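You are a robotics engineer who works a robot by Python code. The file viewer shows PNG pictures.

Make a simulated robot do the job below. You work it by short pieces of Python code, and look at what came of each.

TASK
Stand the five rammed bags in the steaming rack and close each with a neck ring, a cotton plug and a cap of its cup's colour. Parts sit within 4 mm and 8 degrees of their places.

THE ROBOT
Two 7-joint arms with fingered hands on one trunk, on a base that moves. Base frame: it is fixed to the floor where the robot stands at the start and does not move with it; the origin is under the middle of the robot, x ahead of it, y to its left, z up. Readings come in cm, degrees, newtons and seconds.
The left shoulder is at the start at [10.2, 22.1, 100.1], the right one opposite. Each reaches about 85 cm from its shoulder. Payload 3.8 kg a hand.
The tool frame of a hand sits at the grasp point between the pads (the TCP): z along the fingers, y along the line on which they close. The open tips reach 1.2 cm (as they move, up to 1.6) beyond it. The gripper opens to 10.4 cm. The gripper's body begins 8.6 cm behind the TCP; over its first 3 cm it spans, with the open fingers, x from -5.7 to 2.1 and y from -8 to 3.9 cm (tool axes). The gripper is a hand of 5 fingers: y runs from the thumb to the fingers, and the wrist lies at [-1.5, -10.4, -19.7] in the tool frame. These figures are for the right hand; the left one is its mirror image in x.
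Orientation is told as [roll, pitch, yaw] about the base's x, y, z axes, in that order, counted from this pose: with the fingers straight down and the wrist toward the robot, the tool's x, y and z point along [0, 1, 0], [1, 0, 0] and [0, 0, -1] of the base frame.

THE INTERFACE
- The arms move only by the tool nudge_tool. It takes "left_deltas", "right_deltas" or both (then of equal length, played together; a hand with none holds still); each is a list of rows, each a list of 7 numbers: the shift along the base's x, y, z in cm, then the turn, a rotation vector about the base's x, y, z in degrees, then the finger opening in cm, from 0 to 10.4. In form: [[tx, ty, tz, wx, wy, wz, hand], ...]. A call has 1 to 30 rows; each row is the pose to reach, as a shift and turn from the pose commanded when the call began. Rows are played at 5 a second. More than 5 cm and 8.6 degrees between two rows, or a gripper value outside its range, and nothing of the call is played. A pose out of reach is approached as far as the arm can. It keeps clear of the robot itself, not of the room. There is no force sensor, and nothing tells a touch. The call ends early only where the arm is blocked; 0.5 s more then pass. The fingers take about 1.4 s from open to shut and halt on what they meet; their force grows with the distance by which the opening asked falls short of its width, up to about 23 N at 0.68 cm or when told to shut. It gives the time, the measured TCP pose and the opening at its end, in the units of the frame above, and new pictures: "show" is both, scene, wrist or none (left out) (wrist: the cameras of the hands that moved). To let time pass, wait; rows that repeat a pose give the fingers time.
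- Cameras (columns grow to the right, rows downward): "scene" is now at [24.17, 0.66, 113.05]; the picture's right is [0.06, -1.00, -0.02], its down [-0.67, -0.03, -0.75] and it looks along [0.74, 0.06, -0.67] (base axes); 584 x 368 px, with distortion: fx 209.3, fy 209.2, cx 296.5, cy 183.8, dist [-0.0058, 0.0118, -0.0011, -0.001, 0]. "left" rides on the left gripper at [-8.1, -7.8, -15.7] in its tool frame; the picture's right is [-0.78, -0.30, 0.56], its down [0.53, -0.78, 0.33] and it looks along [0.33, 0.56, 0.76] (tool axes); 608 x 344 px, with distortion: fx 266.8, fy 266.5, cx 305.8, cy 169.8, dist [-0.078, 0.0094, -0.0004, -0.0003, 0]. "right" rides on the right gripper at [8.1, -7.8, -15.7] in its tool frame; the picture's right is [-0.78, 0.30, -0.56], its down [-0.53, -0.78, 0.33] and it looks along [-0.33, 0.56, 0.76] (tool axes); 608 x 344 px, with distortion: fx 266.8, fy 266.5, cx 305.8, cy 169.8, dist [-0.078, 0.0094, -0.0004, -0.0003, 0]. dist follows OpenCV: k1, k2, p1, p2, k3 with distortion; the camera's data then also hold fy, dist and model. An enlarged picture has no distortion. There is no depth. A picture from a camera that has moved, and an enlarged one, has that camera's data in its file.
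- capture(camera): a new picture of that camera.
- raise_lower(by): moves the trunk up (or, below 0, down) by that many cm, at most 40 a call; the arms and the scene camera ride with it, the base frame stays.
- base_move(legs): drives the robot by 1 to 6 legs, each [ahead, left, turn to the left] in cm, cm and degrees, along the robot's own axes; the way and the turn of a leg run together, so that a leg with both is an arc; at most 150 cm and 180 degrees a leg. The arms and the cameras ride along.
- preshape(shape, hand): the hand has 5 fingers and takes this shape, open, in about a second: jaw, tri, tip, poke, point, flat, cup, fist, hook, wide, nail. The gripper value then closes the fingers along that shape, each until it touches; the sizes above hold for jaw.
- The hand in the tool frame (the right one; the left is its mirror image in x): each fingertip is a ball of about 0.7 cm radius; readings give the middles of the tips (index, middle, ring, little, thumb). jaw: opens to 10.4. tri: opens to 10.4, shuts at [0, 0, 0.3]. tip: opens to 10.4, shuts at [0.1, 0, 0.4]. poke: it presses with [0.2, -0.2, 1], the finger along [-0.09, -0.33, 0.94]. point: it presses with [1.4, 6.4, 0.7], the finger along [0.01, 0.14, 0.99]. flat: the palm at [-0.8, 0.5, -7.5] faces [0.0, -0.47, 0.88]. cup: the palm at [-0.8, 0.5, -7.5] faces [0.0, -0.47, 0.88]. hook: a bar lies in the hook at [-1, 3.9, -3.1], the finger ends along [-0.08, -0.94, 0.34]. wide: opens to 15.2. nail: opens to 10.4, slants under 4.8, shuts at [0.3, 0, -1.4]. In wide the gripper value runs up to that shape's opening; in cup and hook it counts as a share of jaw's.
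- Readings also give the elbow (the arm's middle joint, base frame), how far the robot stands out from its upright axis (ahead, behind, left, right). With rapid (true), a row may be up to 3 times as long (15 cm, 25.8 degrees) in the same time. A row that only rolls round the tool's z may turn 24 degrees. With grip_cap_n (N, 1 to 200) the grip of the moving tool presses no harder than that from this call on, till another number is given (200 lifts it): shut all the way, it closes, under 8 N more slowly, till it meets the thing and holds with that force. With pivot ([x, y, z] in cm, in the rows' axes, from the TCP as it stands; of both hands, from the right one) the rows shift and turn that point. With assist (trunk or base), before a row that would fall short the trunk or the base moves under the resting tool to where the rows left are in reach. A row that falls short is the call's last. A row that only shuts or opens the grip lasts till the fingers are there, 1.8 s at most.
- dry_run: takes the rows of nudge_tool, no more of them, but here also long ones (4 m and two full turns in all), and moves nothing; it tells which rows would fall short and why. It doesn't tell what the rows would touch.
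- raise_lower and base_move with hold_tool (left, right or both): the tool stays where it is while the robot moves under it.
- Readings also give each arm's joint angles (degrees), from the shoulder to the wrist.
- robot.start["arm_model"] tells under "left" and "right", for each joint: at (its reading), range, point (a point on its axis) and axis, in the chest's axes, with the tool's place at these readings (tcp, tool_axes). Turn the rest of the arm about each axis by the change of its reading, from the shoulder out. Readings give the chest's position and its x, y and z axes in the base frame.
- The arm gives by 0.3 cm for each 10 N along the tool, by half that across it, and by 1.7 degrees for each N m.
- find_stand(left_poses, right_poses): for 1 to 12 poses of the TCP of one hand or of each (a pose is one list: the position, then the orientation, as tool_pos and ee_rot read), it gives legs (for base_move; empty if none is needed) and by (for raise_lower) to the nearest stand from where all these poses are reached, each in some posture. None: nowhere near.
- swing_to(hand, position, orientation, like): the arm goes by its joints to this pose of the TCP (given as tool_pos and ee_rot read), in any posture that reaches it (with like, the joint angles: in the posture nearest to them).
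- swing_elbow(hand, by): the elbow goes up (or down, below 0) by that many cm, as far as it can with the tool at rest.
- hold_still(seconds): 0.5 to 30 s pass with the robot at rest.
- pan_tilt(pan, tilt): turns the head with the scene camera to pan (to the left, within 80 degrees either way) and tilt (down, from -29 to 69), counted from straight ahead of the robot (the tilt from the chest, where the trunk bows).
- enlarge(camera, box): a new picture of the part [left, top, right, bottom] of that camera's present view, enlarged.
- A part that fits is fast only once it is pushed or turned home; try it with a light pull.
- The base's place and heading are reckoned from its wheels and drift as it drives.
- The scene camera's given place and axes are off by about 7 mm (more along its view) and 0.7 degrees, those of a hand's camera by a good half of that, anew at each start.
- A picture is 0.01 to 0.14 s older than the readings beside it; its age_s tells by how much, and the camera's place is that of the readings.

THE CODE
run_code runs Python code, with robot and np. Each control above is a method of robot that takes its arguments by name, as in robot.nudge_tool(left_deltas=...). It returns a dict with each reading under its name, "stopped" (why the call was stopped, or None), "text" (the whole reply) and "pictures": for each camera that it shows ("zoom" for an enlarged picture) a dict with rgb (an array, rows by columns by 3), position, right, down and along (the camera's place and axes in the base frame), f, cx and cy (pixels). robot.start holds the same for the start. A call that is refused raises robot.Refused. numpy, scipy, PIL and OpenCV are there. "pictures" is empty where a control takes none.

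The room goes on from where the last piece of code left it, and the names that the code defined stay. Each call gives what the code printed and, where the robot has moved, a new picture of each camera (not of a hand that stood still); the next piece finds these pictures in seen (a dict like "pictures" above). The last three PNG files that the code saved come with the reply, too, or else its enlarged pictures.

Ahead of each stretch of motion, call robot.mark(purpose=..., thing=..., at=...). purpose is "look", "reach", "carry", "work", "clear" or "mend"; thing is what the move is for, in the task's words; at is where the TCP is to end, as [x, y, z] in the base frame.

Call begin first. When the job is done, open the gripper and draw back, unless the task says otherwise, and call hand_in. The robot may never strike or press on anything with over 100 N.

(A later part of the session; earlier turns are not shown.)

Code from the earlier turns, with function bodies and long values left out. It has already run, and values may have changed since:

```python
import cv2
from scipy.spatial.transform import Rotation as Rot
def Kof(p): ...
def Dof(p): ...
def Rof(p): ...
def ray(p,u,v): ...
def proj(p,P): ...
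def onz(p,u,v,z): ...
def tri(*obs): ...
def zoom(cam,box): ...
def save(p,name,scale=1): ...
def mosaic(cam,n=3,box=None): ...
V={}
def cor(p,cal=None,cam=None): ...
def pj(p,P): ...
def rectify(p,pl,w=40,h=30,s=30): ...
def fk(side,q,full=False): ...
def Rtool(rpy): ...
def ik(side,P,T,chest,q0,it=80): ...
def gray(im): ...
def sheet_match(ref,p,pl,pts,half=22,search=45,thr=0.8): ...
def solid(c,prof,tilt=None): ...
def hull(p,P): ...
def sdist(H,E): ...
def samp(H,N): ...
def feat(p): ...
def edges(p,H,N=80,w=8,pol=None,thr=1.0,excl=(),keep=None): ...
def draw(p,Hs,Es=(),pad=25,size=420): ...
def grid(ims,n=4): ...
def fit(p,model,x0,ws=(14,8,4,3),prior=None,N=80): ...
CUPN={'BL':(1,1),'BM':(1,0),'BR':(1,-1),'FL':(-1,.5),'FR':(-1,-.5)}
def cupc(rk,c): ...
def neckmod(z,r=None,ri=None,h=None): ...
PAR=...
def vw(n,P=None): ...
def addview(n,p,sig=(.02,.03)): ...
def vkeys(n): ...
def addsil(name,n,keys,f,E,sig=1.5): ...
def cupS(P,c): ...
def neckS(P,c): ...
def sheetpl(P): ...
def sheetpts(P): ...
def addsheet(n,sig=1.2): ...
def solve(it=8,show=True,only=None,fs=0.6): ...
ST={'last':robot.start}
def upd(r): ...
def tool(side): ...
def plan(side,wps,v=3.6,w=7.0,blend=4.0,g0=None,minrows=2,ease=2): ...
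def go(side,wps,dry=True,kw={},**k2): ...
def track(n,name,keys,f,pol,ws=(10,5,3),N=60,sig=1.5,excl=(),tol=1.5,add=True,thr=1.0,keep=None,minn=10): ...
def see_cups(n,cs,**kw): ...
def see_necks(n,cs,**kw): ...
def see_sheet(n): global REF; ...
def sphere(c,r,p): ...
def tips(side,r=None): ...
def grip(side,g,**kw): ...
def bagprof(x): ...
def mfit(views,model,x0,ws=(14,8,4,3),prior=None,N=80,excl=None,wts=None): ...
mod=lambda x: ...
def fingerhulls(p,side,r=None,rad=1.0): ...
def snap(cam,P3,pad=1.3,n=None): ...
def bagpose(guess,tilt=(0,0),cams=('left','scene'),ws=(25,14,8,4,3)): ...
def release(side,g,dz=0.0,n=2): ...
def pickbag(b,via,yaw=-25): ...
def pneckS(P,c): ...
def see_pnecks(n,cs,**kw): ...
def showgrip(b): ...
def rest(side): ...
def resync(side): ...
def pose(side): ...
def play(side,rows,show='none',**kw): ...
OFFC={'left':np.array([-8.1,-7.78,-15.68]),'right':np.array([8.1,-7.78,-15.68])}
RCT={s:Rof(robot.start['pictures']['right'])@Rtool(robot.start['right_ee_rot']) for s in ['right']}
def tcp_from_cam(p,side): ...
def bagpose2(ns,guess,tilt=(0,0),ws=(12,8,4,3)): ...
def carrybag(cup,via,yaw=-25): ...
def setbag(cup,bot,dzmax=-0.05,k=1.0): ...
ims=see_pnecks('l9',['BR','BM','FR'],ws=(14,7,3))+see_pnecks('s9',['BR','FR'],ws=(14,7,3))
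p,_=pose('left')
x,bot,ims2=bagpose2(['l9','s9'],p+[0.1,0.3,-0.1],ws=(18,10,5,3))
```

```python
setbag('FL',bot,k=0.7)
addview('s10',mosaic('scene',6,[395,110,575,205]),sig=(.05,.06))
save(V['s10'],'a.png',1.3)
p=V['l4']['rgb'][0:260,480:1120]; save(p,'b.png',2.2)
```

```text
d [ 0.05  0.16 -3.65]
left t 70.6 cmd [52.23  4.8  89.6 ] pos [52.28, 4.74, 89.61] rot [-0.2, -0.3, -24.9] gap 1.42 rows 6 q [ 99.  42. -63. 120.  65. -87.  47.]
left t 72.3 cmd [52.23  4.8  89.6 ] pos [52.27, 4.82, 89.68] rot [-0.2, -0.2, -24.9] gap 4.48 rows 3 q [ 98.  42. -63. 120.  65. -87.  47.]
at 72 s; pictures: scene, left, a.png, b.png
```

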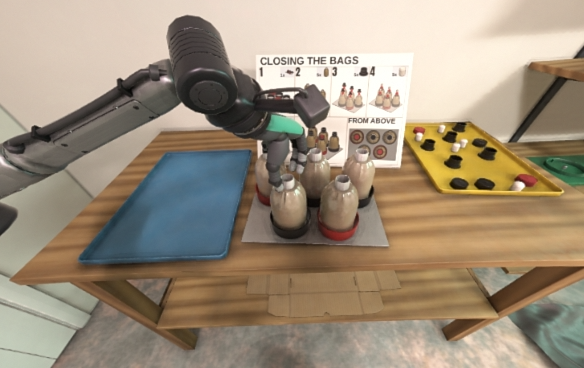

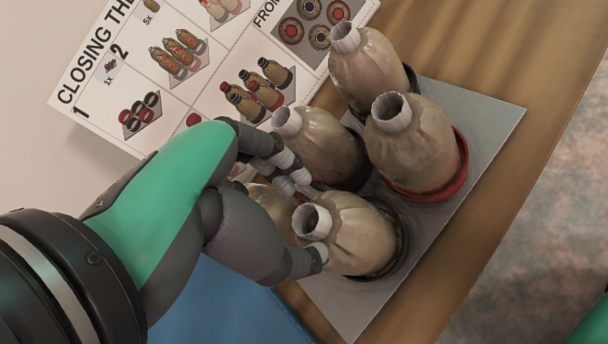

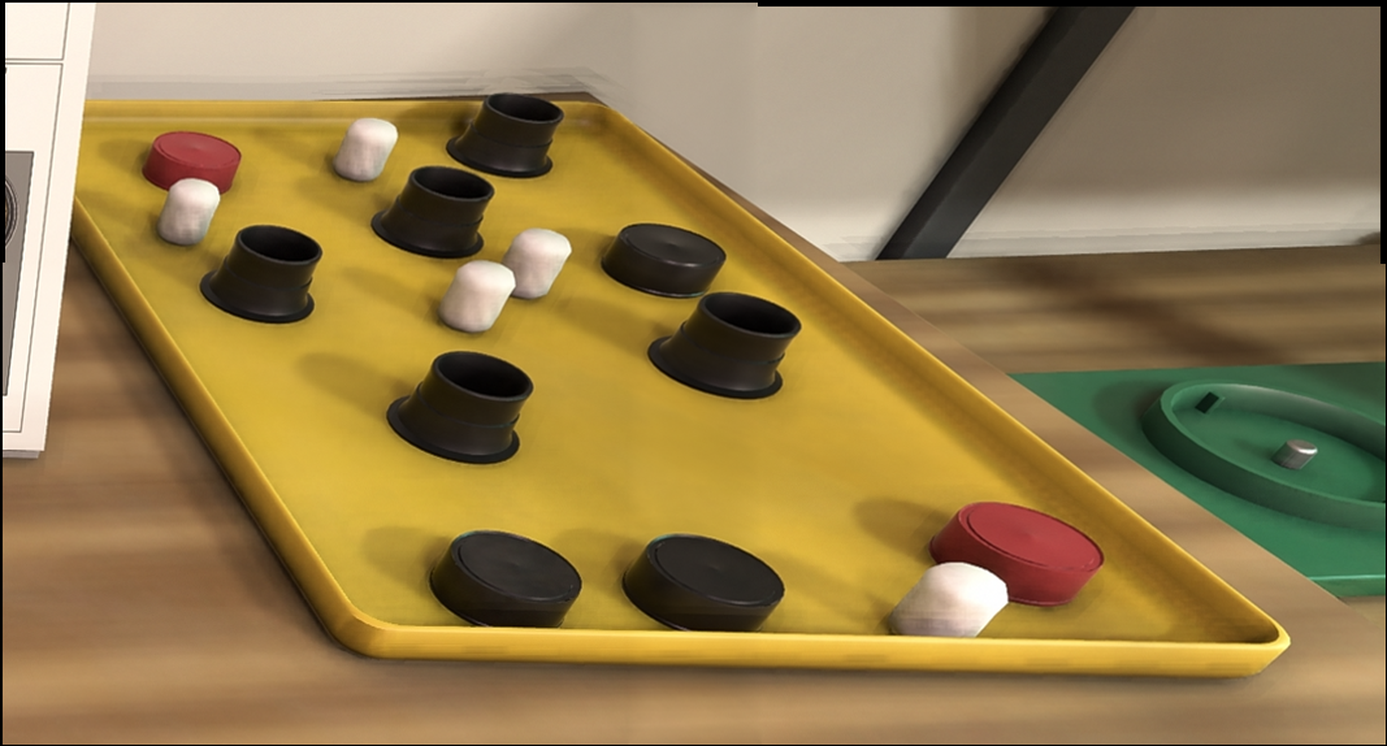

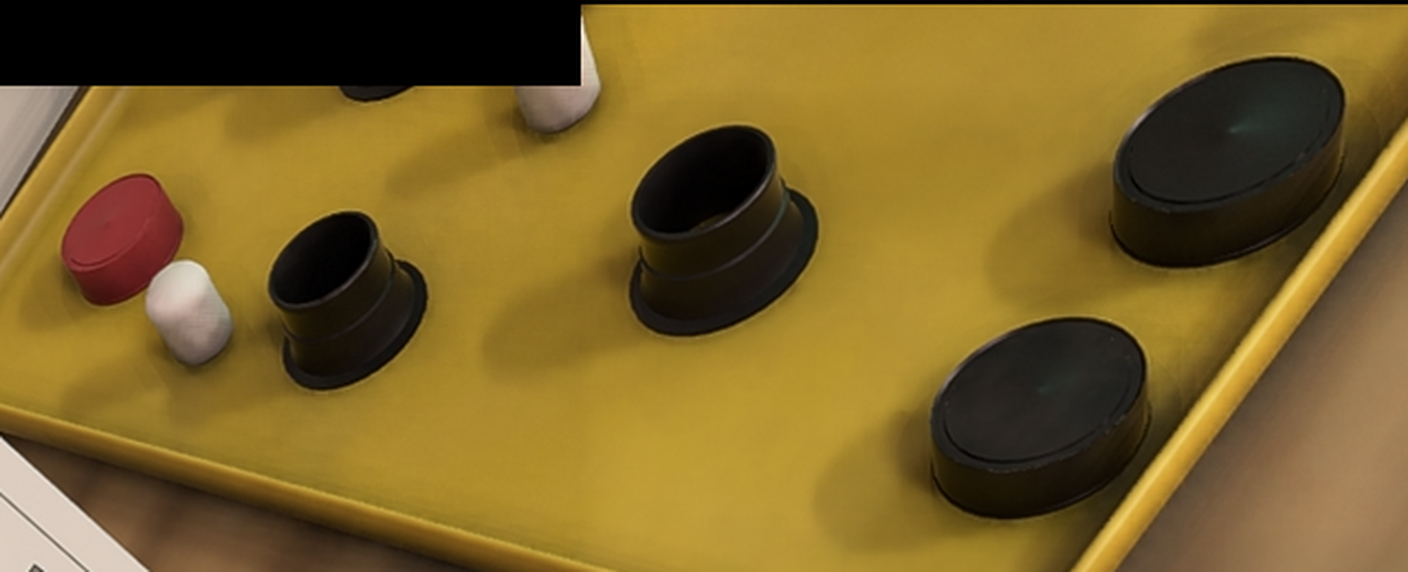

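```python
addview('r1',mosaic('right',5,[200,0,390,200]),sig=(.08,.1)); see_sheet('r1'); solve(4,show=False)
addview('l10',mosaic('left',3,[150,0,608,344]),sig=(.08,.1)); see_pnecks('l10',['BR','BM','FR','FL'],ws=(14,7,3)); see_sheet('l10')
addview('s10b',mosaic('scene',5,[235,45,420,250]),sig=(.08,.1)); see_pnecks('s10b',['BR','BM','FR','FL'],ws=(14,7,3)); see_sheet('s10b'); solve(6,show=False)
ZT=PAR['zneck0'][0]-13.0; print('tray floor',ZT)
px={'R1':(456,425),'R2':(258,292),'R3':(717,362),'R4':(428,229),'R5':(500,152),
    'P1':(935,625),'P2':(470,313),'P3':(528,281),'P4':(184,227),'P5':(359,165),
    'K1':(497,593),'K2':(695,594),'K3':(658,268),'D1':(1005,566),'D2':(189,172)}
for nme,(u,v) in px.items(): PAR[nme]=onz(vw('s10'),u/1.3,v/1.3,ZT+0.1)[:2]
RINGP=[2.15,1.8,1.65,2.7]; 
def ringparts(c,d,tilt=None,pol=(-1,0,-.5)):
    return [(solid(c,[(d[0],0),(d[0],0.12)],tilt),dict(pol=pol),[1]),(solid(c,[(d[1],0.15),(d[2],1.4),(d[2],d[3])],tilt),dict(pol=pol),[0])]
def capprof(d): return [(d[0],0),(d[1],d[2]-0.08),(d[1]-0.08,d[2])]
def plugprof(d): return [(d[0]-0.35,0),(d[0]-0.08,0.2),(d[0],0.5),(d[1],d[2]-0.5),(d[1]-0.08,d[2]-0.2),(d[1]-0.35,d[2])]
ims=[]
for nme in ('R1','R2'):
    x,im,e=mfit([vw(n) for n in('s10','r1','l4')],lambda x:ringparts(x[:3],x[3:]),[*PAR[nme],ZT,*RINGP],prior=[2,2,1,1,1,1,1],ws=(16,8,4,3),N=50); print(nme,x,e); ims+=im
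x,im,e=mfit([vw(n) for n in('s10','r1','l4')],lambda x:[(solid(x[:3],capprof(x[3:])),dict(pol=(-1,0,-.5)),[])],[*PAR['K1'],ZT,2,2,1.5],prior=[2,2,1,1,1,1],ws=(16,8,4,3),N=50); print('K1',x,e); ims+=im
x,im,e=mfit([vw(n) for n in('s10','r1','l4')],lambda x:[(solid(x[:3],plugprof(x[3:])),dict(pol=(0.2,0,-1)),[])],[*PAR['P4'],ZT,1.05,1.05,2.9],prior=[2,2,1,1,1,1],ws=(16,8,4,3),N=50); print('P4',x,e); ims+=im
save(grid(ims,6),'a.png',0.7)
for c in CUPN: print(c,PAR['n'+c]-cupc(PAR['rack'],c))
```

```text
r1 sheet 11
l10 BR [ 1.5  -2.35  0.08] 53
l10 BM [ 1.35 -2.36  0.22] 47
l10 FR [ 2.28 -3.3  -0.35] 46
l10 FL [-3.24  1.2  -0.25] 53
l10 sheet 60
s10b BR [-0.08 -0.12  0.18] 57
s10b BM [ 0.25 -0.16  0.06] 54
s10b FR [ 0.26 -0.41 -0.12] 56
s10b FL [-4.11 -1.91 -0.2 ] 48
s10b sheet 107
tray floor 76.20895033444489
R1 [ 75.81 -40.34  76.23   2.12   1.67   1.55   2.44] 0.11698910502459547
R2 [ 85.12 -36.9   76.22   2.12   1.65   1.54   2.44] 0.29694643455064806
K1 [ 66.29 -37.28  76.23   1.9    1.81   1.44] 0.18378232606823985
P4 [ 89.92 -35.45  76.21   0.98   0.99   2.54] 0.2226213028504418
BL [-0.11 -0.   10.11]
BM [-0.07 -0.07 10.01]
BR [ 0.04  0.19 10.01]
FL [0.05 0.17 9.96]
FR [-0.05  0.22  9.99]
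at 72 s; pictures: a.png
```

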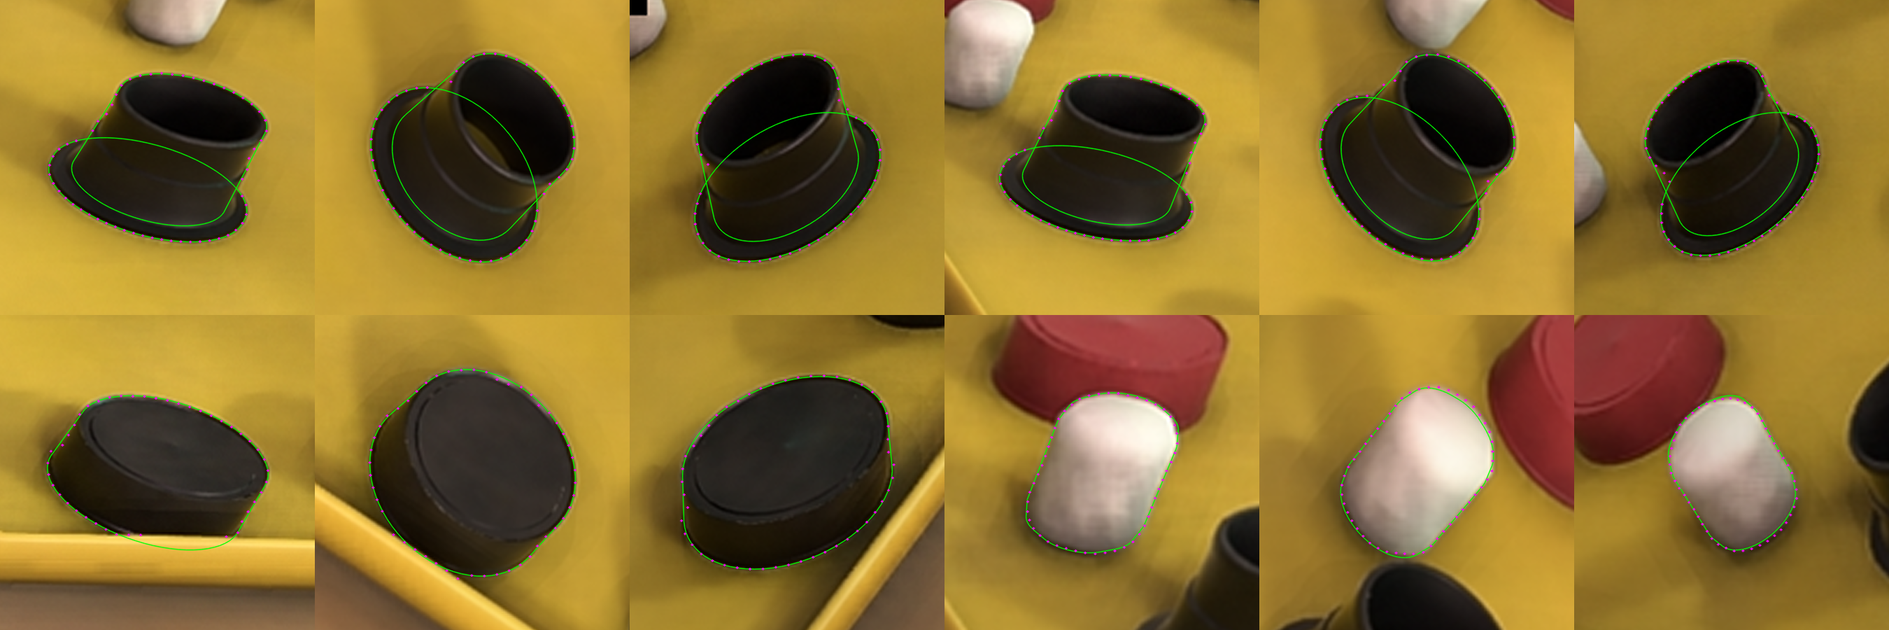

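```python
RD=np.array([2.12,1.67,1.55,2.44]); KD=np.array([1.9,1.81,1.44]); PD=np.array([0.99,0.99,2.54])
def partmodel(nme,c,tilt=None):
    if nme[0]=='R': return ringparts(c,RD,tilt)
    if nme[0]=='P': return [(solid(c,plugprof(PD),tilt),dict(pol=(0.2,0,-1)),[])]
    return [(solid(c,capprof(KD),tilt),dict(pol=(-1,0,-.5) if nme[0]=='K' else (-.5,.7,-.7)),[])]
ims=[]
for nme in px:
    vs=['s10','r1'] if nme not in('P1','D1') else ['s10']
    x,im,e=mfit([vw(n) for n in vs],lambda x:partmodel(nme,[x[0],x[1],76.22]),PAR[nme],prior=[2,2],ws=(14,8,4,3),N=40); print(nme,x,round(e,2)); PAR[nme]=x; ims+=[cv2.resize(i,(200,200)) for i in im]
save(grid(ims,8),'a.png')
CH0=(np.array([6.38,0.01,101.46]),np.array(robot.start['chest axes']).T)
def chest_at(b,dz=0):
    Rz=Rot.from_euler('z',b[2],degrees=True).as_matrix(); return Rz@(CH0[0]-[0.08,-0.2,0])+[b[0],b[1],dz],Rz@CH0[1]
QR=np.array([90,60,-50,100,75,-78,25.])
TG={n:np.r_[PAR[n],77.8] for n in('R5','D2','P5','K1','P1','D1')}; TG.update({c:np.r_[PAR['n'+c][:2],93.] for c in('BL','FL','FR','BR')})
for b in ([12,-28,10],[14,-26,15],[13,-30,25],[15,-24,20],[16,-28,10]):
    print('base',b); ch=chest_at(b); S=ch[0]+ch[1]@[3.96,-22.1,0]
    for n,P in TG.items():
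        az=np.degrees(np.arctan2(P[1]-S[1],P[0]-S[0])); out=[]
        for dy in(-15,0,15,30):
            q,e,m,el=ik('right',P,Rtool([0,0,az+dy]),ch,QR,50); out.append(f'{az+dy:.0f}: e{e:.1f} m{m:.0f} q4={q[3]:.0f}')
        print('  ',n,' | '.join(out))
```

```text
R1 [ 75.83 -40.35] 0.1
R2 [ 85.14 -36.91] 0.33
R3 [ 80.35 -52.18] 0.21
R4 [ 90.58 -46.16] 0.5
R5 [ 98.04 -52.8 ] 0.68
P1 [ 65.01 -49.67] 0.3
P2 [ 83.28 -44.22] 0.23
P3 [ 85.93 -47.67] 0.23
P4 [ 89.93 -35.45] 0.27
P5 [ 96.03 -45.45] 0.37
K1 [ 66.31 -37.28] 0.2
K2 [ 66.37 -43.45] 0.27
K3 [ 87.41 -53.9 ] 0.48
D1 [ 68.51 -54.48] 0.18
D2 [ 95.68 -37.85] 0.56
base [12, -28, 10]
   R5 -19: e0.0 m18 q4=20 | -4: e0.0 m17 q4=19 | 11: e0.8 m2 q4=4 | 26: e2.3 m3 q4=5
   D2 -7: e0.0 m38 q4=40 | 8: e0.0 m38 q4=40 | 23: e0.0 m31 q4=33 | 38: e0.4 m12 q4=14
   P5 -13: e0.0 m40 q4=42 | 2: e0.0 m40 q4=42 | 17: e0.0 m33 q4=35 | 32: e0.1 m9 q4=11
   K1 -0: e0.0 m14 q4=130 | 15: e0.0 m14 q4=130 | 30: e0.0 m16 q4=128 | 45: e0.0 m20 q4=124
   P1 -18: e0.0 m8 q4=136 | -3: e0.0 m8 q4=136 | 12: e0.0 m10 q4=134 | 27: e0.0 m14 q4=130
   D1 -24: e0.0 m17 q4=127 | -9: e0.0 m17 q4=127 | 6: e0.0 m19 q4=125 | 21: e0.0 m23 q4=121
   BL 44: e0.0 m1 q4=51 | 59: e0.0 m3 q4=51 | 74: e0.0 m3 q4=46 | 89: e1.4 m0 q4=34
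   FL 48: e0.0 m14 q4=84 | 63: e0.0 m16 q4=84 | 78: e0.0 m17 q4=81 | 93: e0.0 m16 q4=75
   FR 43: e0.0 m31 q4=107 | 58: e0.0 m34 q4=107 | 73: e0.0 m35 q4=104 | 88: e0.0 m35 q4=100
   BR 32: e0.0 m30 q4=103 | 47: e0.0 m34 q4=103 | 62: e0.0 m38 q4=100 | 77: e0.0 m39 q4=96
base [14, -26, 15]
   R5 -22: e0.0 m48 q4=50 | -7: e0.0 m48 q4=50 | 8: e0.0 m42 q4=44 | 23: e0.0 m30 q4=32
   D2 -9: e0.0 m44 q4=62 | 6: e0.0 m50 q4=62 | 21: e0.0 m53 q4=58 | 36: e0.0 m48 q4=50
   P5 -16: e0.0 m44 q4=62 | -1: e0.0 m51 q4=62 | 14: e0.0 m54 q4=58 | 29: e0.0 m48 q4=50
   K1 -4: e0.0 m5 q4=139 | 11: e0.0 m5 q4=139 | 26: e0.0 m7 q4=137 | 41: e0.0 m11 q4=133
   P1 -23: e0.0 m1 q4=143 | -8: e0.0 m1 q4=143 | 7: e0.0 m4 q4=140 | 22: e0.0 m7 q4=137
   D1 -29: e0.0 m10 q4=134 | -14: e0.0 m10 q4=134 | 1: e0.0 m13 q4=131 | 16: e0.0 m16 q4=128
   BL 45: e0.0 m15 q4=71 | 60: e0.0 m17 q4=71 | 75: e0.0 m18 q4=68 | 90: e0.0 m16 q4=61
   FL 50: e0.0 m24 q4=96 | 65: e0.0 m26 q4=96 | 80: e0.0 m27 q4=94 | 95: e0.0 m27 q4=89
   FR 45: e0.0 m27 q4=117 | 60: e0.0 m27 q4=117 | 75: e0.0 m29 q4=115 | 90: e0.0 m33 q4=111
   BR 33: e0.0 m27 q4=114 | 48: e0.0 m30 q4=114 | 63: e0.0 m32 q4=112 | 78: e0.0 m36 q4=108
base [13, -30, 25]
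   R5 -21: e0.0 m46 q4=60 | -6: e0.0 m52 q4=60 | 9: e0.0 m54 q4=56 | 24: e0.0 m45 q4=47
   D2 -8: e0.0 m43 q4=69 | 7: e0.0 m50 q4=69 | 22: e0.0 m54 q4=66 | 37: e0.0 m53 q4=59
   P5 -15: e0.0 m43 q4=70 | 0: e0.0 m50 q4=70 | 15: e0.0 m54 q4=66 | 30: e0.0 m54 q4=59
   K1 -2: e0.0 m1 q4=143 | 13: e0.0 m1 q4=143 | 28: e0.0 m3 q4=141 | 43: e0.0 m7 q4=137
   P1 -22: e2.4 m0 q4=144 | -7: e2.5 m0 q4=144 | 8: e0.6 m0 q4=144 | 23: e0.0 m3 q4=141
   D1 -28: e0.0 m6 q4=138 | -13: e0.0 m6 q4=138 | 2: e0.0 m8 q4=136 | 17: e0.0 m12 q4=132
   BL 47: e0.0 m22 q4=71 | 62: e0.0 m25 q4=71 | 77: e0.0 m25 q4=68 | 92: e0.0 m23 q4=61
   FL 53: e0.0 m31 q4=96 | 68: e0.0 m33 q4=96 | 83: e0.0 m34 q4=93 | 98: e0.0 m33 q4=89
   FR 48: e0.0 m27 q4=117 | 63: e0.0 m27 q4=117 | 78: e0.0 m29 q4=115 | 93: e0.0 m33 q4=111
   BR 35: e0.0 m26 q4=115 | 50: e0.0 m29 q4=115 | 65: e0.0 m31 q4=113 | 80: e0.0 m35 q4=109
base [15, -24, 20]
   R5 -25: e0.0 m46 q4=60 | -10: e0.0 m52 q4=60 | 5: e0.0 m54 q4=56 | 20: e0.0 m45 q4=47
   D2 -12: e0.0 m42 q4=73 | 3: e0.0 m49 q4=73 | 18: e0.0 m53 q4=69 | 33: e0.0 m53 q4=63
   P5 -19: e0.0 m43 q4=71 | -4: e0.0 m50 q4=71 | 11: e0.0 m54 q4=68 | 26: e0.0 m54 q4=61
   K1 -9: e1.2 m0 q4=144 | 6: e1.2 m0 q4=144 | 21: e0.0 m1 q4=143 | 36: e0.0 m4 q4=140
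   P1 -29: e2.0 m0 q4=144 | -14: e2.0 m0 q4=144 | 1: e0.1 m0 q4=144 | 16: e0.0 m4 q4=140
   D1 -35: e0.0 m7 q4=137 | -20: e0.0 m7 q4=137 | -5: e0.0 m10 q4=134 | 10: e0.0 m13 q4=131
   BL 46: e0.0 m27 q4=85 | 61: e0.0 m29 q4=85 | 76: e0.0 m29 q4=82 | 91: e0.0 m28 q4=77
   FL 51: e0.0 m31 q4=107 | 66: e0.0 m36 q4=107 | 81: e0.0 m37 q4=104 | 96: e0.0 m37 q4=100
   FR 46: e0.0 m18 q4=126 | 61: e0.0 m18 q4=126 | 76: e0.0 m20 q4=124 | 91: e0.0 m24 q4=120
   BR 32: e0.0 m21 q4=123 | 47: e0.0 m21 q4=123 | 62: e0.0 m23 q4=121 | 77: e0.0 m27 q4=117
base [16, -28, 10]
   R5 -19: e0.0 m47 q4=53 | -4: e0.0 m51 q4=53 | 11: e0.0 m46 q4=48 | 26: e0.0 m35 q4=37
   D2 -6: e0.0 m44 q4=62 | 9: e0.0 m50 q4=61 | 24: e0.0 m53 q4=57 | 39: e0.0 m47 q4=49
   P5 -13: e0.0 m44 q4=63 | 2: e0.0 m50 q4=63 | 17: e0.0 m53 q4=59 | 32: e0.0 m49 q4=51
   K1 1: e0.0 m6 q4=138 | 16: e0.0 m6 q4=138 | 31: e0.0 m8 q4=136 | 46: e0.0 m12 q4=132
   P1 -18: e0.0 m0 q4=144 | -3: e0.0 m0 q4=144 | 12: e0.0 m2 q4=142 | 27: e0.0 m6 q4=138
   D1 -25: e0.0 m8 q4=136 | -10: e0.0 m8 q4=136 | 5: e0.0 m10 q4=134 | 20: e0.0 m14 q4=130
   BL 47: e0.0 m3 q4=60 | 62: e0.0 m5 q4=60 | 77: e0.0 m6 q4=56 | 92: e0.0 m3 q4=48
   FL 52: e0.0 m13 q4=89 | 67: e0.0 m16 q4=88 | 82: e0.0 m17 q4=86 | 97: e0.0 m16 q4=81
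   FR 47: e0.0 m31 q4=111 | 62: e0.0 m33 q4=111 | 77: e0.0 m35 q4=109 | 92: e0.0 m34 q4=105
   BR 35: e0.0 m29 q4=109 | 50: e0.0 m34 q4=109 | 65: e0.0 m37 q4=107 | 80: e0.0 m39 q4=103
at 72 s; pictures: a.png
```

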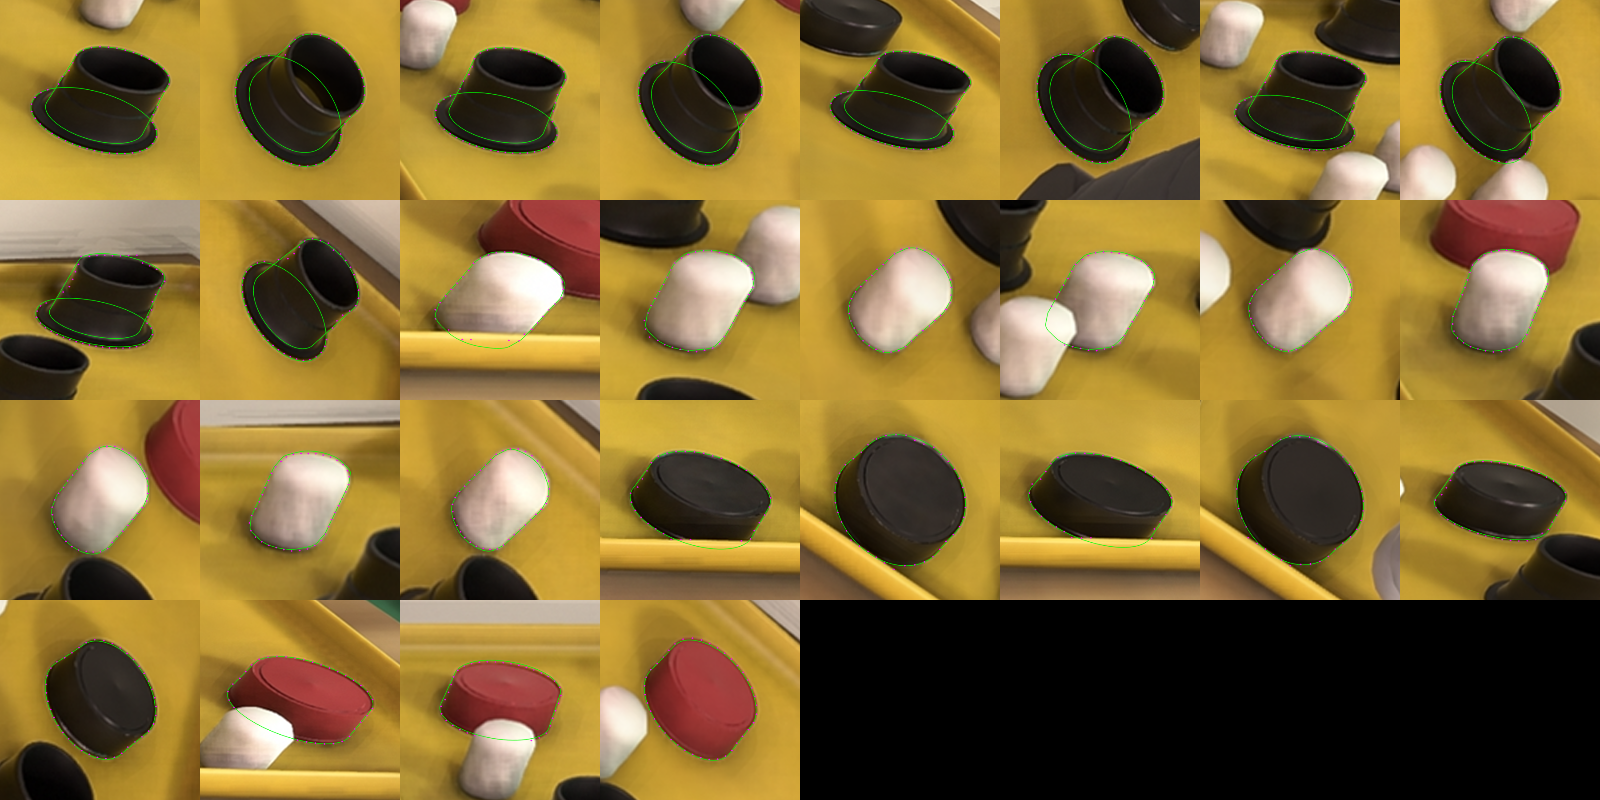

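```python
def rel(b,P,yaw,dz=0):
    Rz=Rot.from_euler('z',-b[2],degrees=True).as_matrix(); Q=Rz@(np.array(P)-[b[0],b[1],dz])+[0.08,-0.2,0]; return [*map(float,Q),0,0,float(yaw-b[2])]
for b in ([12,-25,17],[11,-28,22],[10,-22,20]):
    print('base',b)
    for n,yaws in (('FR',(45,60,75,90)),('FL',(50,65,80)),('BL',(50,65,80)),('BR',(40,55,70)),('R5',(-15,0)),('D2',(0,20)),('K1',(20,50,80)),('P1',(20,50,80))):
        out=[]
        for y in yaws:
            r=robot.find_stand(right_poses=[rel(b,TG[n]+[0,0,1.5 if n in CUPN else 0],y)]); out.append(f"{y}: {'ok' if r.get('legs')==[] and not r.get('by') else (r.get('legs'),r.get('by'))}")
        print('  ',n,' | '.join(out))
```

```text
base [12, -25, 17]
   FR 45: ([], -10.0) | 60: ([], -10.0) | 75: ([], -10.0) | 90: ([], -10.0)
   FL 50: ([], -10.0) | 65: ([], -10.0) | 80: ([], -10.0)
   BL 50: ([[0.0, 7.5, 0.0]], 0.0) | 65: ([[0.0, 7.5, 0.0]], 0.0) | 80: ([[0.0, 0.0, 15.0]], 0.0)
   BR 40: ok | 55: ok | 70: ok
   R5 -15: ([[15.0, 0.0, 0.0]], 0.0) | 0: ([[15.0, 0.0, 0.0]], 0.0)
   D2 0: ([[7.5, 0.0, 0.0]], 0.0) | 20: ([[7.5, -7.5, 0.0]], 0.0)
   K1 20: ok | 50: ok | 80: ok
   P1 20: ok | 50: ok | 80: ok
base [11, -28, 22]
   FR 45: ([], 10.0) | 60: ([], 10.0) | 75: ([], -10.0) | 90: ([], -10.0)
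   FL 50: ([], -10.0) | 65: ([], -10.0) | 80: ([], -10.0)
   BL 50: ([[0.0, 0.0, 15.0]], 0.0) | 65: ([[0.0, 0.0, 15.0]], 0.0) | 80: ([[7.5, 7.5, 0.0]], 0.0)
   BR 40: ok | 55: ok | 70: ok
   R5 -15: ([[7.5, -7.5, 0.0]], 0.0) | 0: ([[7.5, -7.5, 0.0]], 0.0)
   D2 0: ([[7.5, 0.0, 0.0]], 0.0) | 20: ([[7.5, -7.5, 0.0]], 0.0)
   K1 20: ok | 50: ok | 80: ok
   P1 20: ok | 50: ok | 80: ok
base [10, -22, 20]
   FR 45: ok | 60: ok | 75: ok | 90: ok
   FL 50: ([], -10.0) | 65: ([], -10.0) | 80: ([], -10.0)
   BL 50: ([[0.0, 7.5, 0.0]], 0.0) | 65: ([[0.0, 7.5, 0.0]], 0.0) | 80: ([[0.0, 7.5, 0.0]], 0.0)
   BR 40: ok | 55: ok | 70: ok
   R5 -15: ([[15.0, 0.0, 0.0]], 0.0) | 0: ([[7.5, -7.5, 0.0]], -10.0)
   D2 0: ([[7.5, -7.5, 0.0]], 0.0) | 20: ([[7.5, -7.5, 0.0]], 0.0)
   K1 20: ok | 50: ok | 80: ok
   P1 20: ok | 50: ok | 80: ok
at 72 s; pictures: scene
```

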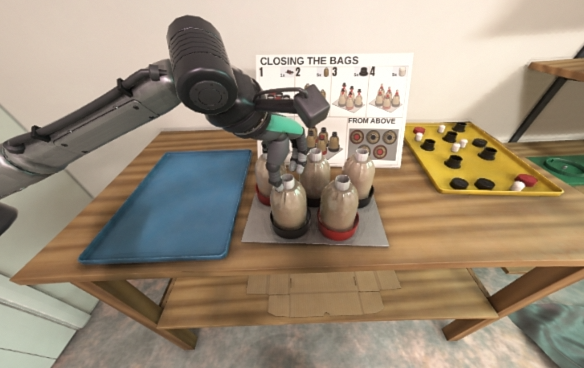

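```python
from matplotlib.path import Path as MP
```

```text
Traceback (most recent call last):
  File "code43", line 2, in <module>
    from matplotlib.path import Path as MP
ModuleNotFoundError: No module named 'matplotlib'
at 72 s; pictures: none, as the robot has not moved
```

```python
HANDPOLY=np.float32([(0,205),(90,200),(190,120),(240,116),(315,175),(335,260),(280,285),(205,255),(150,344),(0,344)])
def campic(side,P,T):
    R=RCT[side]@T.T; p=dict(robot.start['pictures'][side]); p.update(position=np.array(P)+T@OFFC[side],right=R[0],down=R[1],along=R[2]); return p
B1=[12.5,-25,17]; ch=chest_at(B1)
NK=np.array([np.r_[PAR['n'+c][:2],z] for c in CUPN for z in(87,94)])
rng=np.random.default_rng(0); res=[]
for i in range(30000):
    P=rng.uniform([40,20,84],[66,42,102]); rpy=rng.uniform([-40,-40,-70],[40,10,10]); T=Rtool(rpy); p=campic('left',P,T)
    if ((NK-p['position'])@p['along']).min()<8: continue
    uv=proj(p,NK)
    m=min(uv[:,0].min(),608-uv[:,0].max(),uv[:,1].min(),344-uv[:,1].max(),min(-cv2.pointPolygonTest(HANDPOLY,tuple(map(float,a)),True) for a in uv))
    if m<18: continue
    hp=P+np.array([[0,3,1],[0,-3,1],[0,6,-6],[0,-6,-6],[5,3,-6],OFFC['left']])@T.T
    dist=np.min(np.linalg.norm(hp[:,None,:2]-NK[None,:,:2],axis=2))
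    if dist<18: continue
    d=p['position']-[57,0,90.5]; az=np.degrees(np.arctan2(d[1],d[0])); el=np.degrees(np.arctan2(d[2],np.hypot(*d[:2])))
    res.append((abs(az-118)/10+abs(el-20)/4+np.linalg.norm(d)/4+np.abs(rpy[:2]).sum()/25,P,rpy,az,el,np.linalg.norm(d),m,dist))
res.sort(key=lambda a:a[0])
for s in res[:14]:
    q,e,m,el=ik('left',s[1],Rtool(s[2]),ch,ST['last']['left_joint angles'])
    print(s[1].round(0),s[2].round(0),np.round(s[3:],0),'| e',round(e,1),'m',round(m),q.round(0),el.round(0))
```

```text
[51. 28. 90.] [-37. -10. -17.] [114.  22.  40.  24.  18.] | e 0.0 m 28 [ 59.  74. -22.  75. 129. -87. -26.] [15. 28. 95.]
[56. 30. 93.] [-19. -30. -32.] [113.  20.  41.  34.  18.] | e 0.0 m 24 [ 68.  61. -14.  65. 121. -91. -48.] [21. 27. 93.]
[55. 30. 92.] [-32. -24. -14.] [114.  21.  40.  21.  19.] | e 0.0 m 35 [ 52.  68.  -7.  75. 125. -80. -32.] [16. 28. 92.]
[48. 29. 93.] [ -1. -23. -60.] [122.  19.  46.  26.  20.] | e 0.0 m 18 [ 69.  79. -29.  75. 137. -97. -72.] [14. 28. 98.]
[50. 29. 90.] [-39. -19. -10.] [118.  19.  42.  62.  20.] | e 0.0 m 10 [ 72.  89. -52.  80. 154. -72. -40.] [ 10.  28. 100.]
[53. 30. 90.] [-36. -20. -10.] [115.  18.  41.  20.  20.] | e 0.0 m 25 [ 48.  78. -17.  76. 139. -74. -35.] [13. 28. 96.]
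[46. 25. 89.] [-38. -14. -20.] [124.  19.  41.  29.  19.] | e 0.0 m 11 [ 90.  94. -72.  89. 153. -77. -41.] [  8.  28. 101.]
[49. 30. 93.] [-21. -24. -23.] [123.  20.  43.  21.  21.] | e 0.0 m 14 [ 90.  93. -65.  84. 150. -73. -52.] [  9.  28. 101.]
[54. 31. 97.] [-14. -40. -29.] [119.  20.  44.  48.  20.] | e 0.0 m 23 [ 50.  75.  -7.  75. 141. -77. -55.] [14. 28. 95.]
[55. 30. 92.] [-25. -31. -23.] [115.  18.  41.  47.  18.] | e 0.0 m 30 [ 53.  62.  -3.  72. 124. -85. -42.] [18. 27. 91.]
[55. 30. 92.] [-28. -17. -20.] [112.  23.  41.  19.  19.] | e 0.0 m 28 [ 68.  68. -23.  70. 121. -87. -33.] [18. 28. 94.]
[54. 31. 96.] [-13. -31. -32.] [117.  23.  43.  35.  20.] | e 0.0 m 29 [ 62.  68. -10.  72. 125. -86. -48.] [17. 28. 94.]
[45. 27. 90.] [-35. -15. -41.] [119.  19.  44.  24.  19.] | e 0.0 m 12 [  63.   77.  -30.   74.  139. -103.  -45.] [15. 28. 96.]
[49. 30. 96.] [  1. -29. -57.] [121.  19.  46.  37.  20.] | e 0.0 m 20 [ 64.  77. -21.  73. 139. -95. -70.] [14. 28. 97.]
at 72 s; pictures: none, as the robot has not moved
```

```python
p,_=pose('left')
robot.mark(purpose='clear',thing='last rammed bag',at=[56.4,39.0,93.5])
r=go('left',[(p+[0,0,6],None,4.6),([56.4,39.0,93.5],[-25,-25,-39],4.6)],v=3.8,blend=3.5,ease=3)
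def dry_to(side,poses,g=5):
    p0,R0=pose(side); rows=[[*(np.array(a[:3])-p0),*np.degrees((Rot.from_euler('xyz',a[3:],degrees=True)*R0.inv()).as_rotvec()),g] for a in poses]
    return robot.dry_run(**{side+'_deltas':np.round(rows,2).tolist()})
b=B1
for n,yaws in (('FR',(45,60,75)),('FL',(50,65,80)),('BL',(50,65,80)),('BR',(40,55)),('R5',(-10,)),('D2',(5,)),('K1',(20,60)),('P1',(20,60))):
    for y in yaws:
        d=dry_to('right',[rel(b,[70,-38,92],25),rel(b,TG[n]+[0,0,2 if n in CUPN else 0],y)])
        print(n,y,[ (k,v) for k,v in d.items() if k not in('stopped','pictures','text') and 'fingertips' not in k])
```

```text
left t 75.7 cmd [56.4 39.  93.5] pos [56.37, 39.08, 93.52] rot [-25.3, -24.9, -38.4] gap 4.57 rows 14 q [ 72.  77. -37.  75. 139. -76. -42.]
FR 45 [('every row is in reach', '')]
FR 60 [('every row is in reach', '')]
FR 75 [('every row is in reach', '')]
FL 50 [('every row is in reach', '')]
FL 65 [('every row is in reach', '')]
FL 80 [('every row is in reach', '')]
BL 50 [('every row is in reach', '')]
BL 65 [('every row is in reach', '')]
BL 80 [('every row is in reach', '')]
BR 40 [('every row is in reach', '')]
BR 55 [('every row is in reach', '')]
R5 -10 [('every row is in reach', '')]
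D2 5 [('every row is in reach', '')]
K1 20 [('every row is in reach', '')]
K1 60 [('every row is in reach', '')]
P1 20 [('every row is in reach', '')]
P1 60 [('every row is in reach', '')]
at 76 s; pictures: scene, left
```

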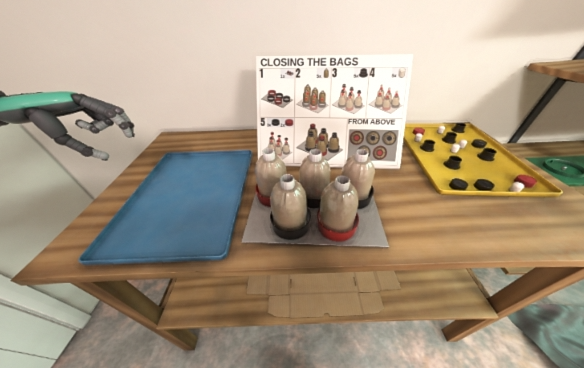

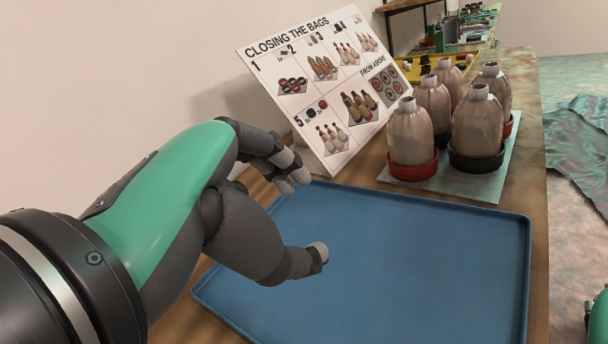

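```python
addview('l11',mosaic('left',5,[230,0,540,210]),sig=(.08,.1)); addview('s11',mosaic('scene',6,[235,45,420,250]),sig=(.08,.1))
see_sheet('l11'); see_sheet('s11'); solve(3,only=['v_l11','v_s11'],show=False)
ims=see_pnecks('l11',list(CUPN),ws=(8,4,3))+see_pnecks('s11',list(CUPN),ws=(8,4,3)); see_cups('s11',['FR'])
solve(6)
for c in CUPN: print(c,PAR['n'+c]-cupc(PAR['rack'],c))
save(grid(ims,5),'a.png')
save(rectify(vw('s11'),sheetpl(PAR),44,34,45)[0],'b.png',0.9)
```

```text
l11 sheet 147
s11 sheet 139
l11 BL [-5.72  3.19  0.15] 30
l11 BM [-0.61 -0.39  0.63] 50
l11 BR [-0.63 -0.31  0.65] 49
l11 FL [-0.02 -2.35  0.63] 43
l11 FR [-0.04 -1.86  0.62] 36
s11 BL [ 0.19 -0.   -0.01] 53
s11 BM [ 0.2  -0.02  0.19] 52
s11 BR [ 0.25 -0.19  0.2 ] 56
s11 FL [-0.13 -0.5   0.1 ] 56
s11 FR [ 0.31 -0.51 -0.03] 56
s11 FR [ 0.24 -0.15 -0.07] 37
cal_scene [-0.32  0.29 -1.01 -0.38  0.22  0.08] +- [0.11 0.13 0.14 0.06 0.07 0.06]
cal_left [ 0.15  0.21 -0.32  0.21 -0.16  0.22] +- [0.13 0.1  0.12 0.06 0.06 0.06]
cal_right [-0.06 -0.29  0.33  0.39  0.19 -0.64] +- [0.15 0.16 0.16 0.13 0.13 0.12]
rack [56.51  0.    0.67 79.47  9.97  8.97] +- [0.12 0.1  0.07 0.11 0.02 0.02]
cup [4.33 4.12 3.  ] +- [0.01 0.01 0.02]
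sheet [1.98 3.8  2.14] +- [0.11 0.07 0.08]
neck [1.28 1.63] +- [0.   0.01]
zneck0 [89.27] +- [0.11]
bagA [50.07 25.3 ] +- [0.13 0.1 ]
bagB [60.45 32.24] +- [0.13 0.1 ]
bagC [47.92 38.1 ] +- [0.14 0.11]
bagD [71.2 40.4] +- [0.15 0.12]
bagE [72.96 26.57] +- [0.13 0.1 ]
nBR [61.16 -9.73 89.47] +- [0.12 0.1  0.12]
nBM [60.93 -0.02 89.47] +- [0.12 0.1  0.11]
nBL [60.94 10.06 89.46] +- [0.12 0.1  0.11]
nFR [52.03 -4.82 89.47] +- [0.12 0.1  0.11]
nFL [52.    5.1  89.46] +- [0.12 0.1  0.11]
worst [('pneckFL_l11', 0.43), ('pneckFR_l9', 0.41), ('pneckBM_l7', 0.34), ('pneckBR_l11', 0.34), ('neckE_l5', 0.33), ('pneckBR_l6', 0.33)]
BL [0.06 0.04 9.99]
BM [-0.06 -0.08 10.01]
BR [ 0.05  0.19 10.  ]
FL [0.04 0.16 9.99]
FR [-0.05  0.22 10.01]
at 76 s; pictures: a.png, b.png
```

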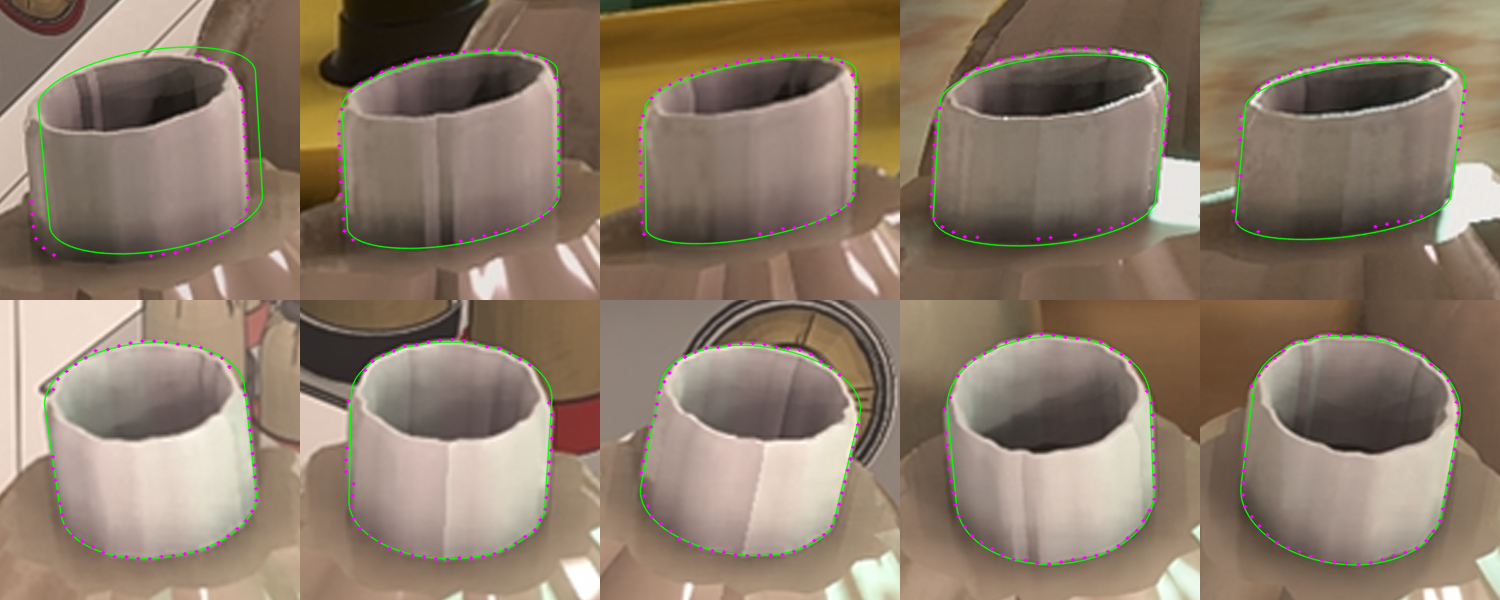

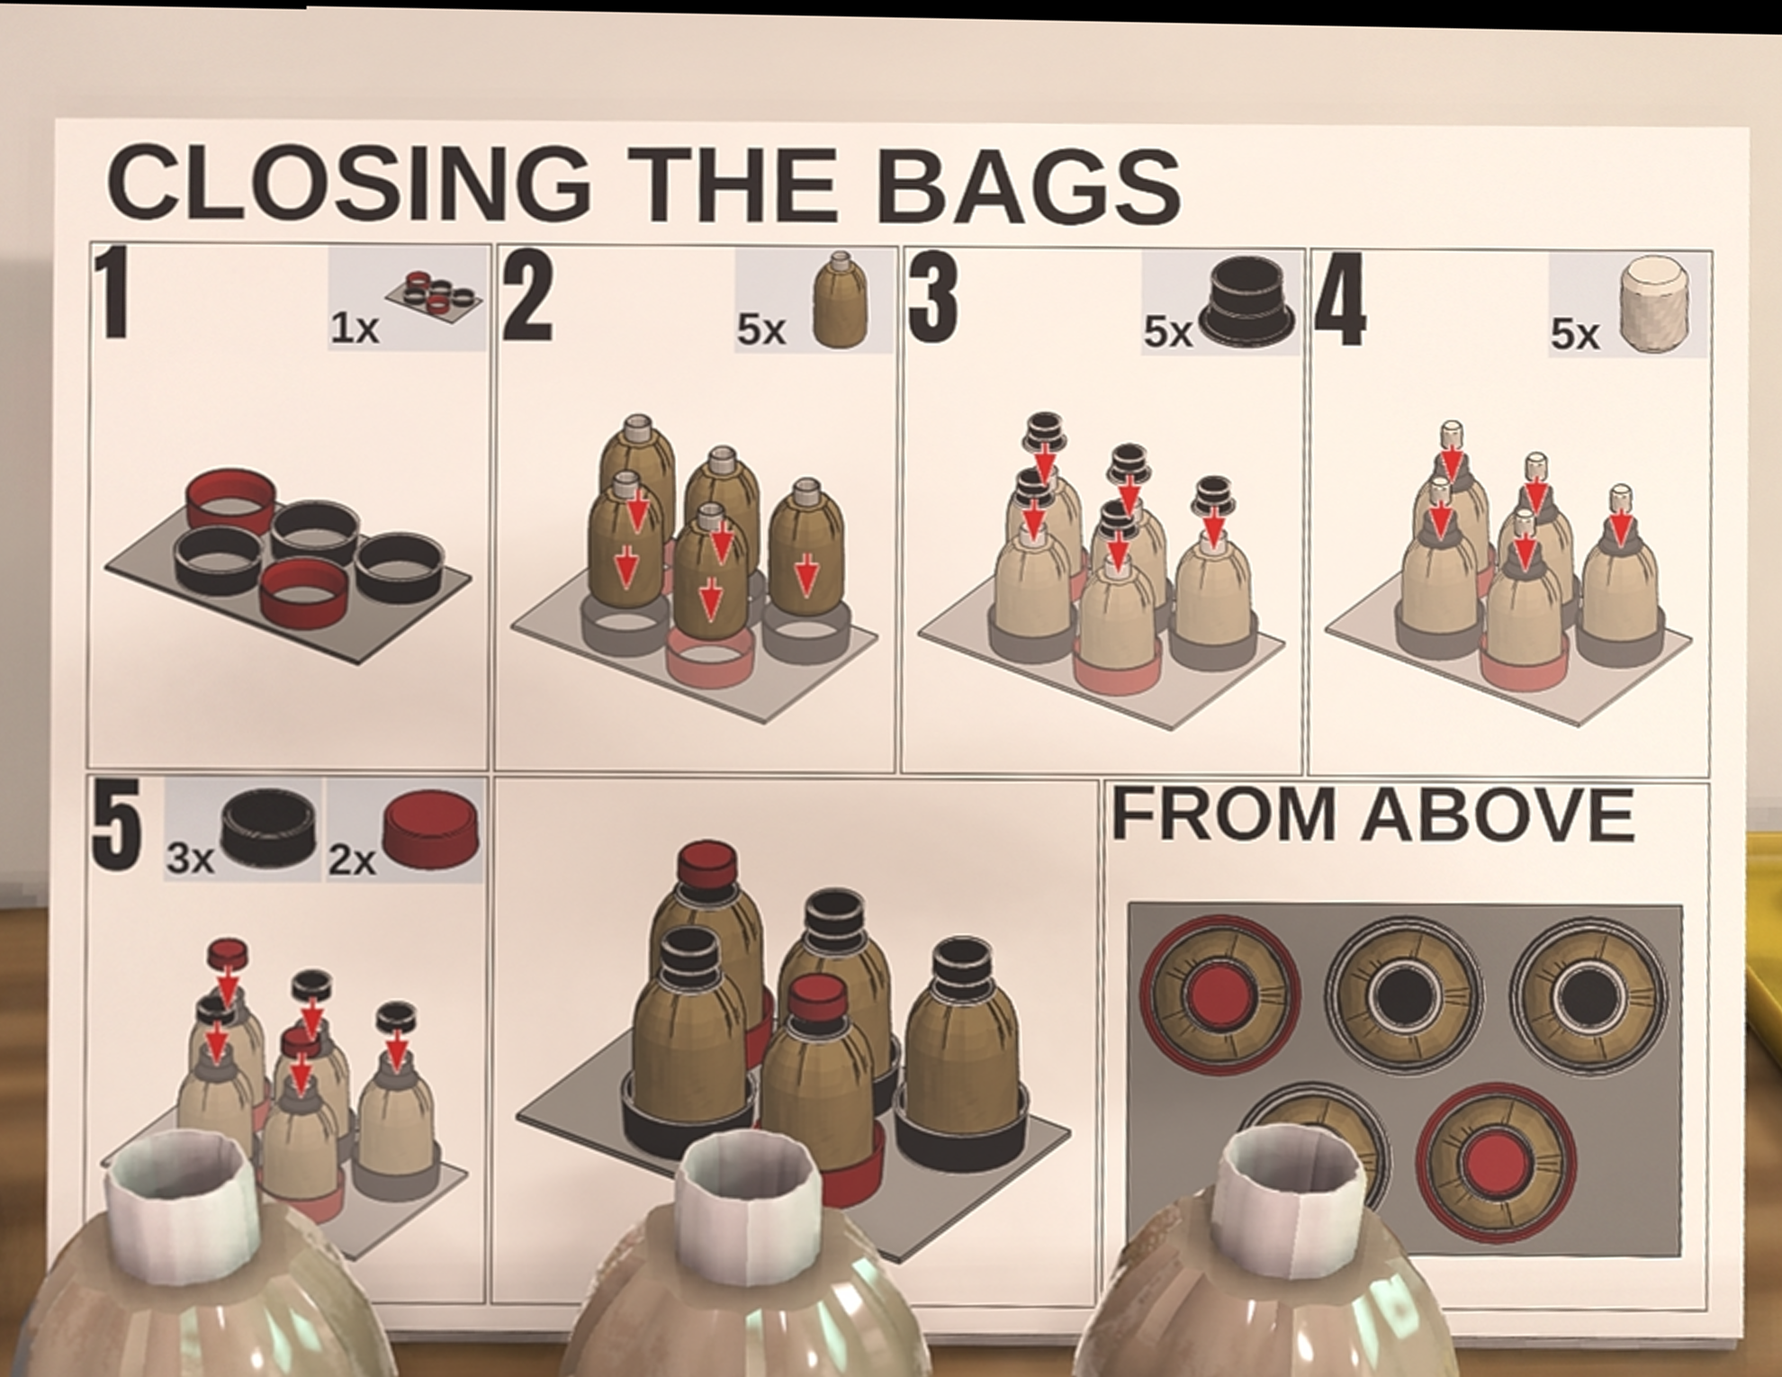

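```python
print('tarp',onz(V['r0b'],560,500,0),onz(V['r0b'],612,340,0),onz(V['r0b'],600,470,0))
assert onz(V['r0b'],560,500,0)[1]<-66
robot.mark(purpose='reach',thing='neck rings',at=[75.8,-40.3,78.4])
r=upd(robot.base_move(legs=[[8.65,-26.45,17]])); print(r['text'])
```

```text
tarp [ 24.72 -94.41   0.  ] [ 60.53 -94.46   0.  ] [  32.67 -102.24    0.  ]
time: 77.7
left_tool_pos: [55.17, 29.01, 93.6]
left_ee_rot: [-25.3, -24.9, -21.9]
left_finger_gap: 4.57
left_shape: tri
left_fingertips: [[-0.79, 2.99, 0.43], [0.85, 3.05, 0.35], [2.47, -0.63, -5.59], [3.62, -0.7, -6.16], [-0.04, -3.0, 0.33]]
left_joint angles: [72.0, 77.4, -36.9, 75.2, 138.8, -76.2, -42.3]
left_elbow: [15.21, 29.15, 97.22]
right_tool_pos: [60.51, -48.67, 103.51]
right_ee_rot: [0.0, 0.0, 16.7]
right_finger_gap: 10.36
right_shape: jaw
right_fingertips: [[0.58, 5.72, 0.23], [-1.09, 5.93, 0.38], [-2.84, 5.96, -0.09], [-4.28, 5.68, -1.89], [0.03, -5.9, 0.21]]
right_joint angles: [72.2, 124.8, -19.3, 125.2, 118.3, -71.9, 19.6]
right_elbow: [24.98, -69.54, 111.92]
trunk travel left (down, up): [-10.1, 35.6]
robot x, y, heading: [12.22, -24.34, 16.4]
stands out: [62.1, 37.1, 63.2, 54.1]
chest position: [18.53, -22.62, 101.57]
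chest axes: [[0.9073, 0.2698, -0.3227], [-0.2855, 0.9584, -0.0015], [0.3088, 0.0935, 0.9465]]
head pan, tilt: [3.8, 22.8]
at 78 s; pictures: scene, right, left
```

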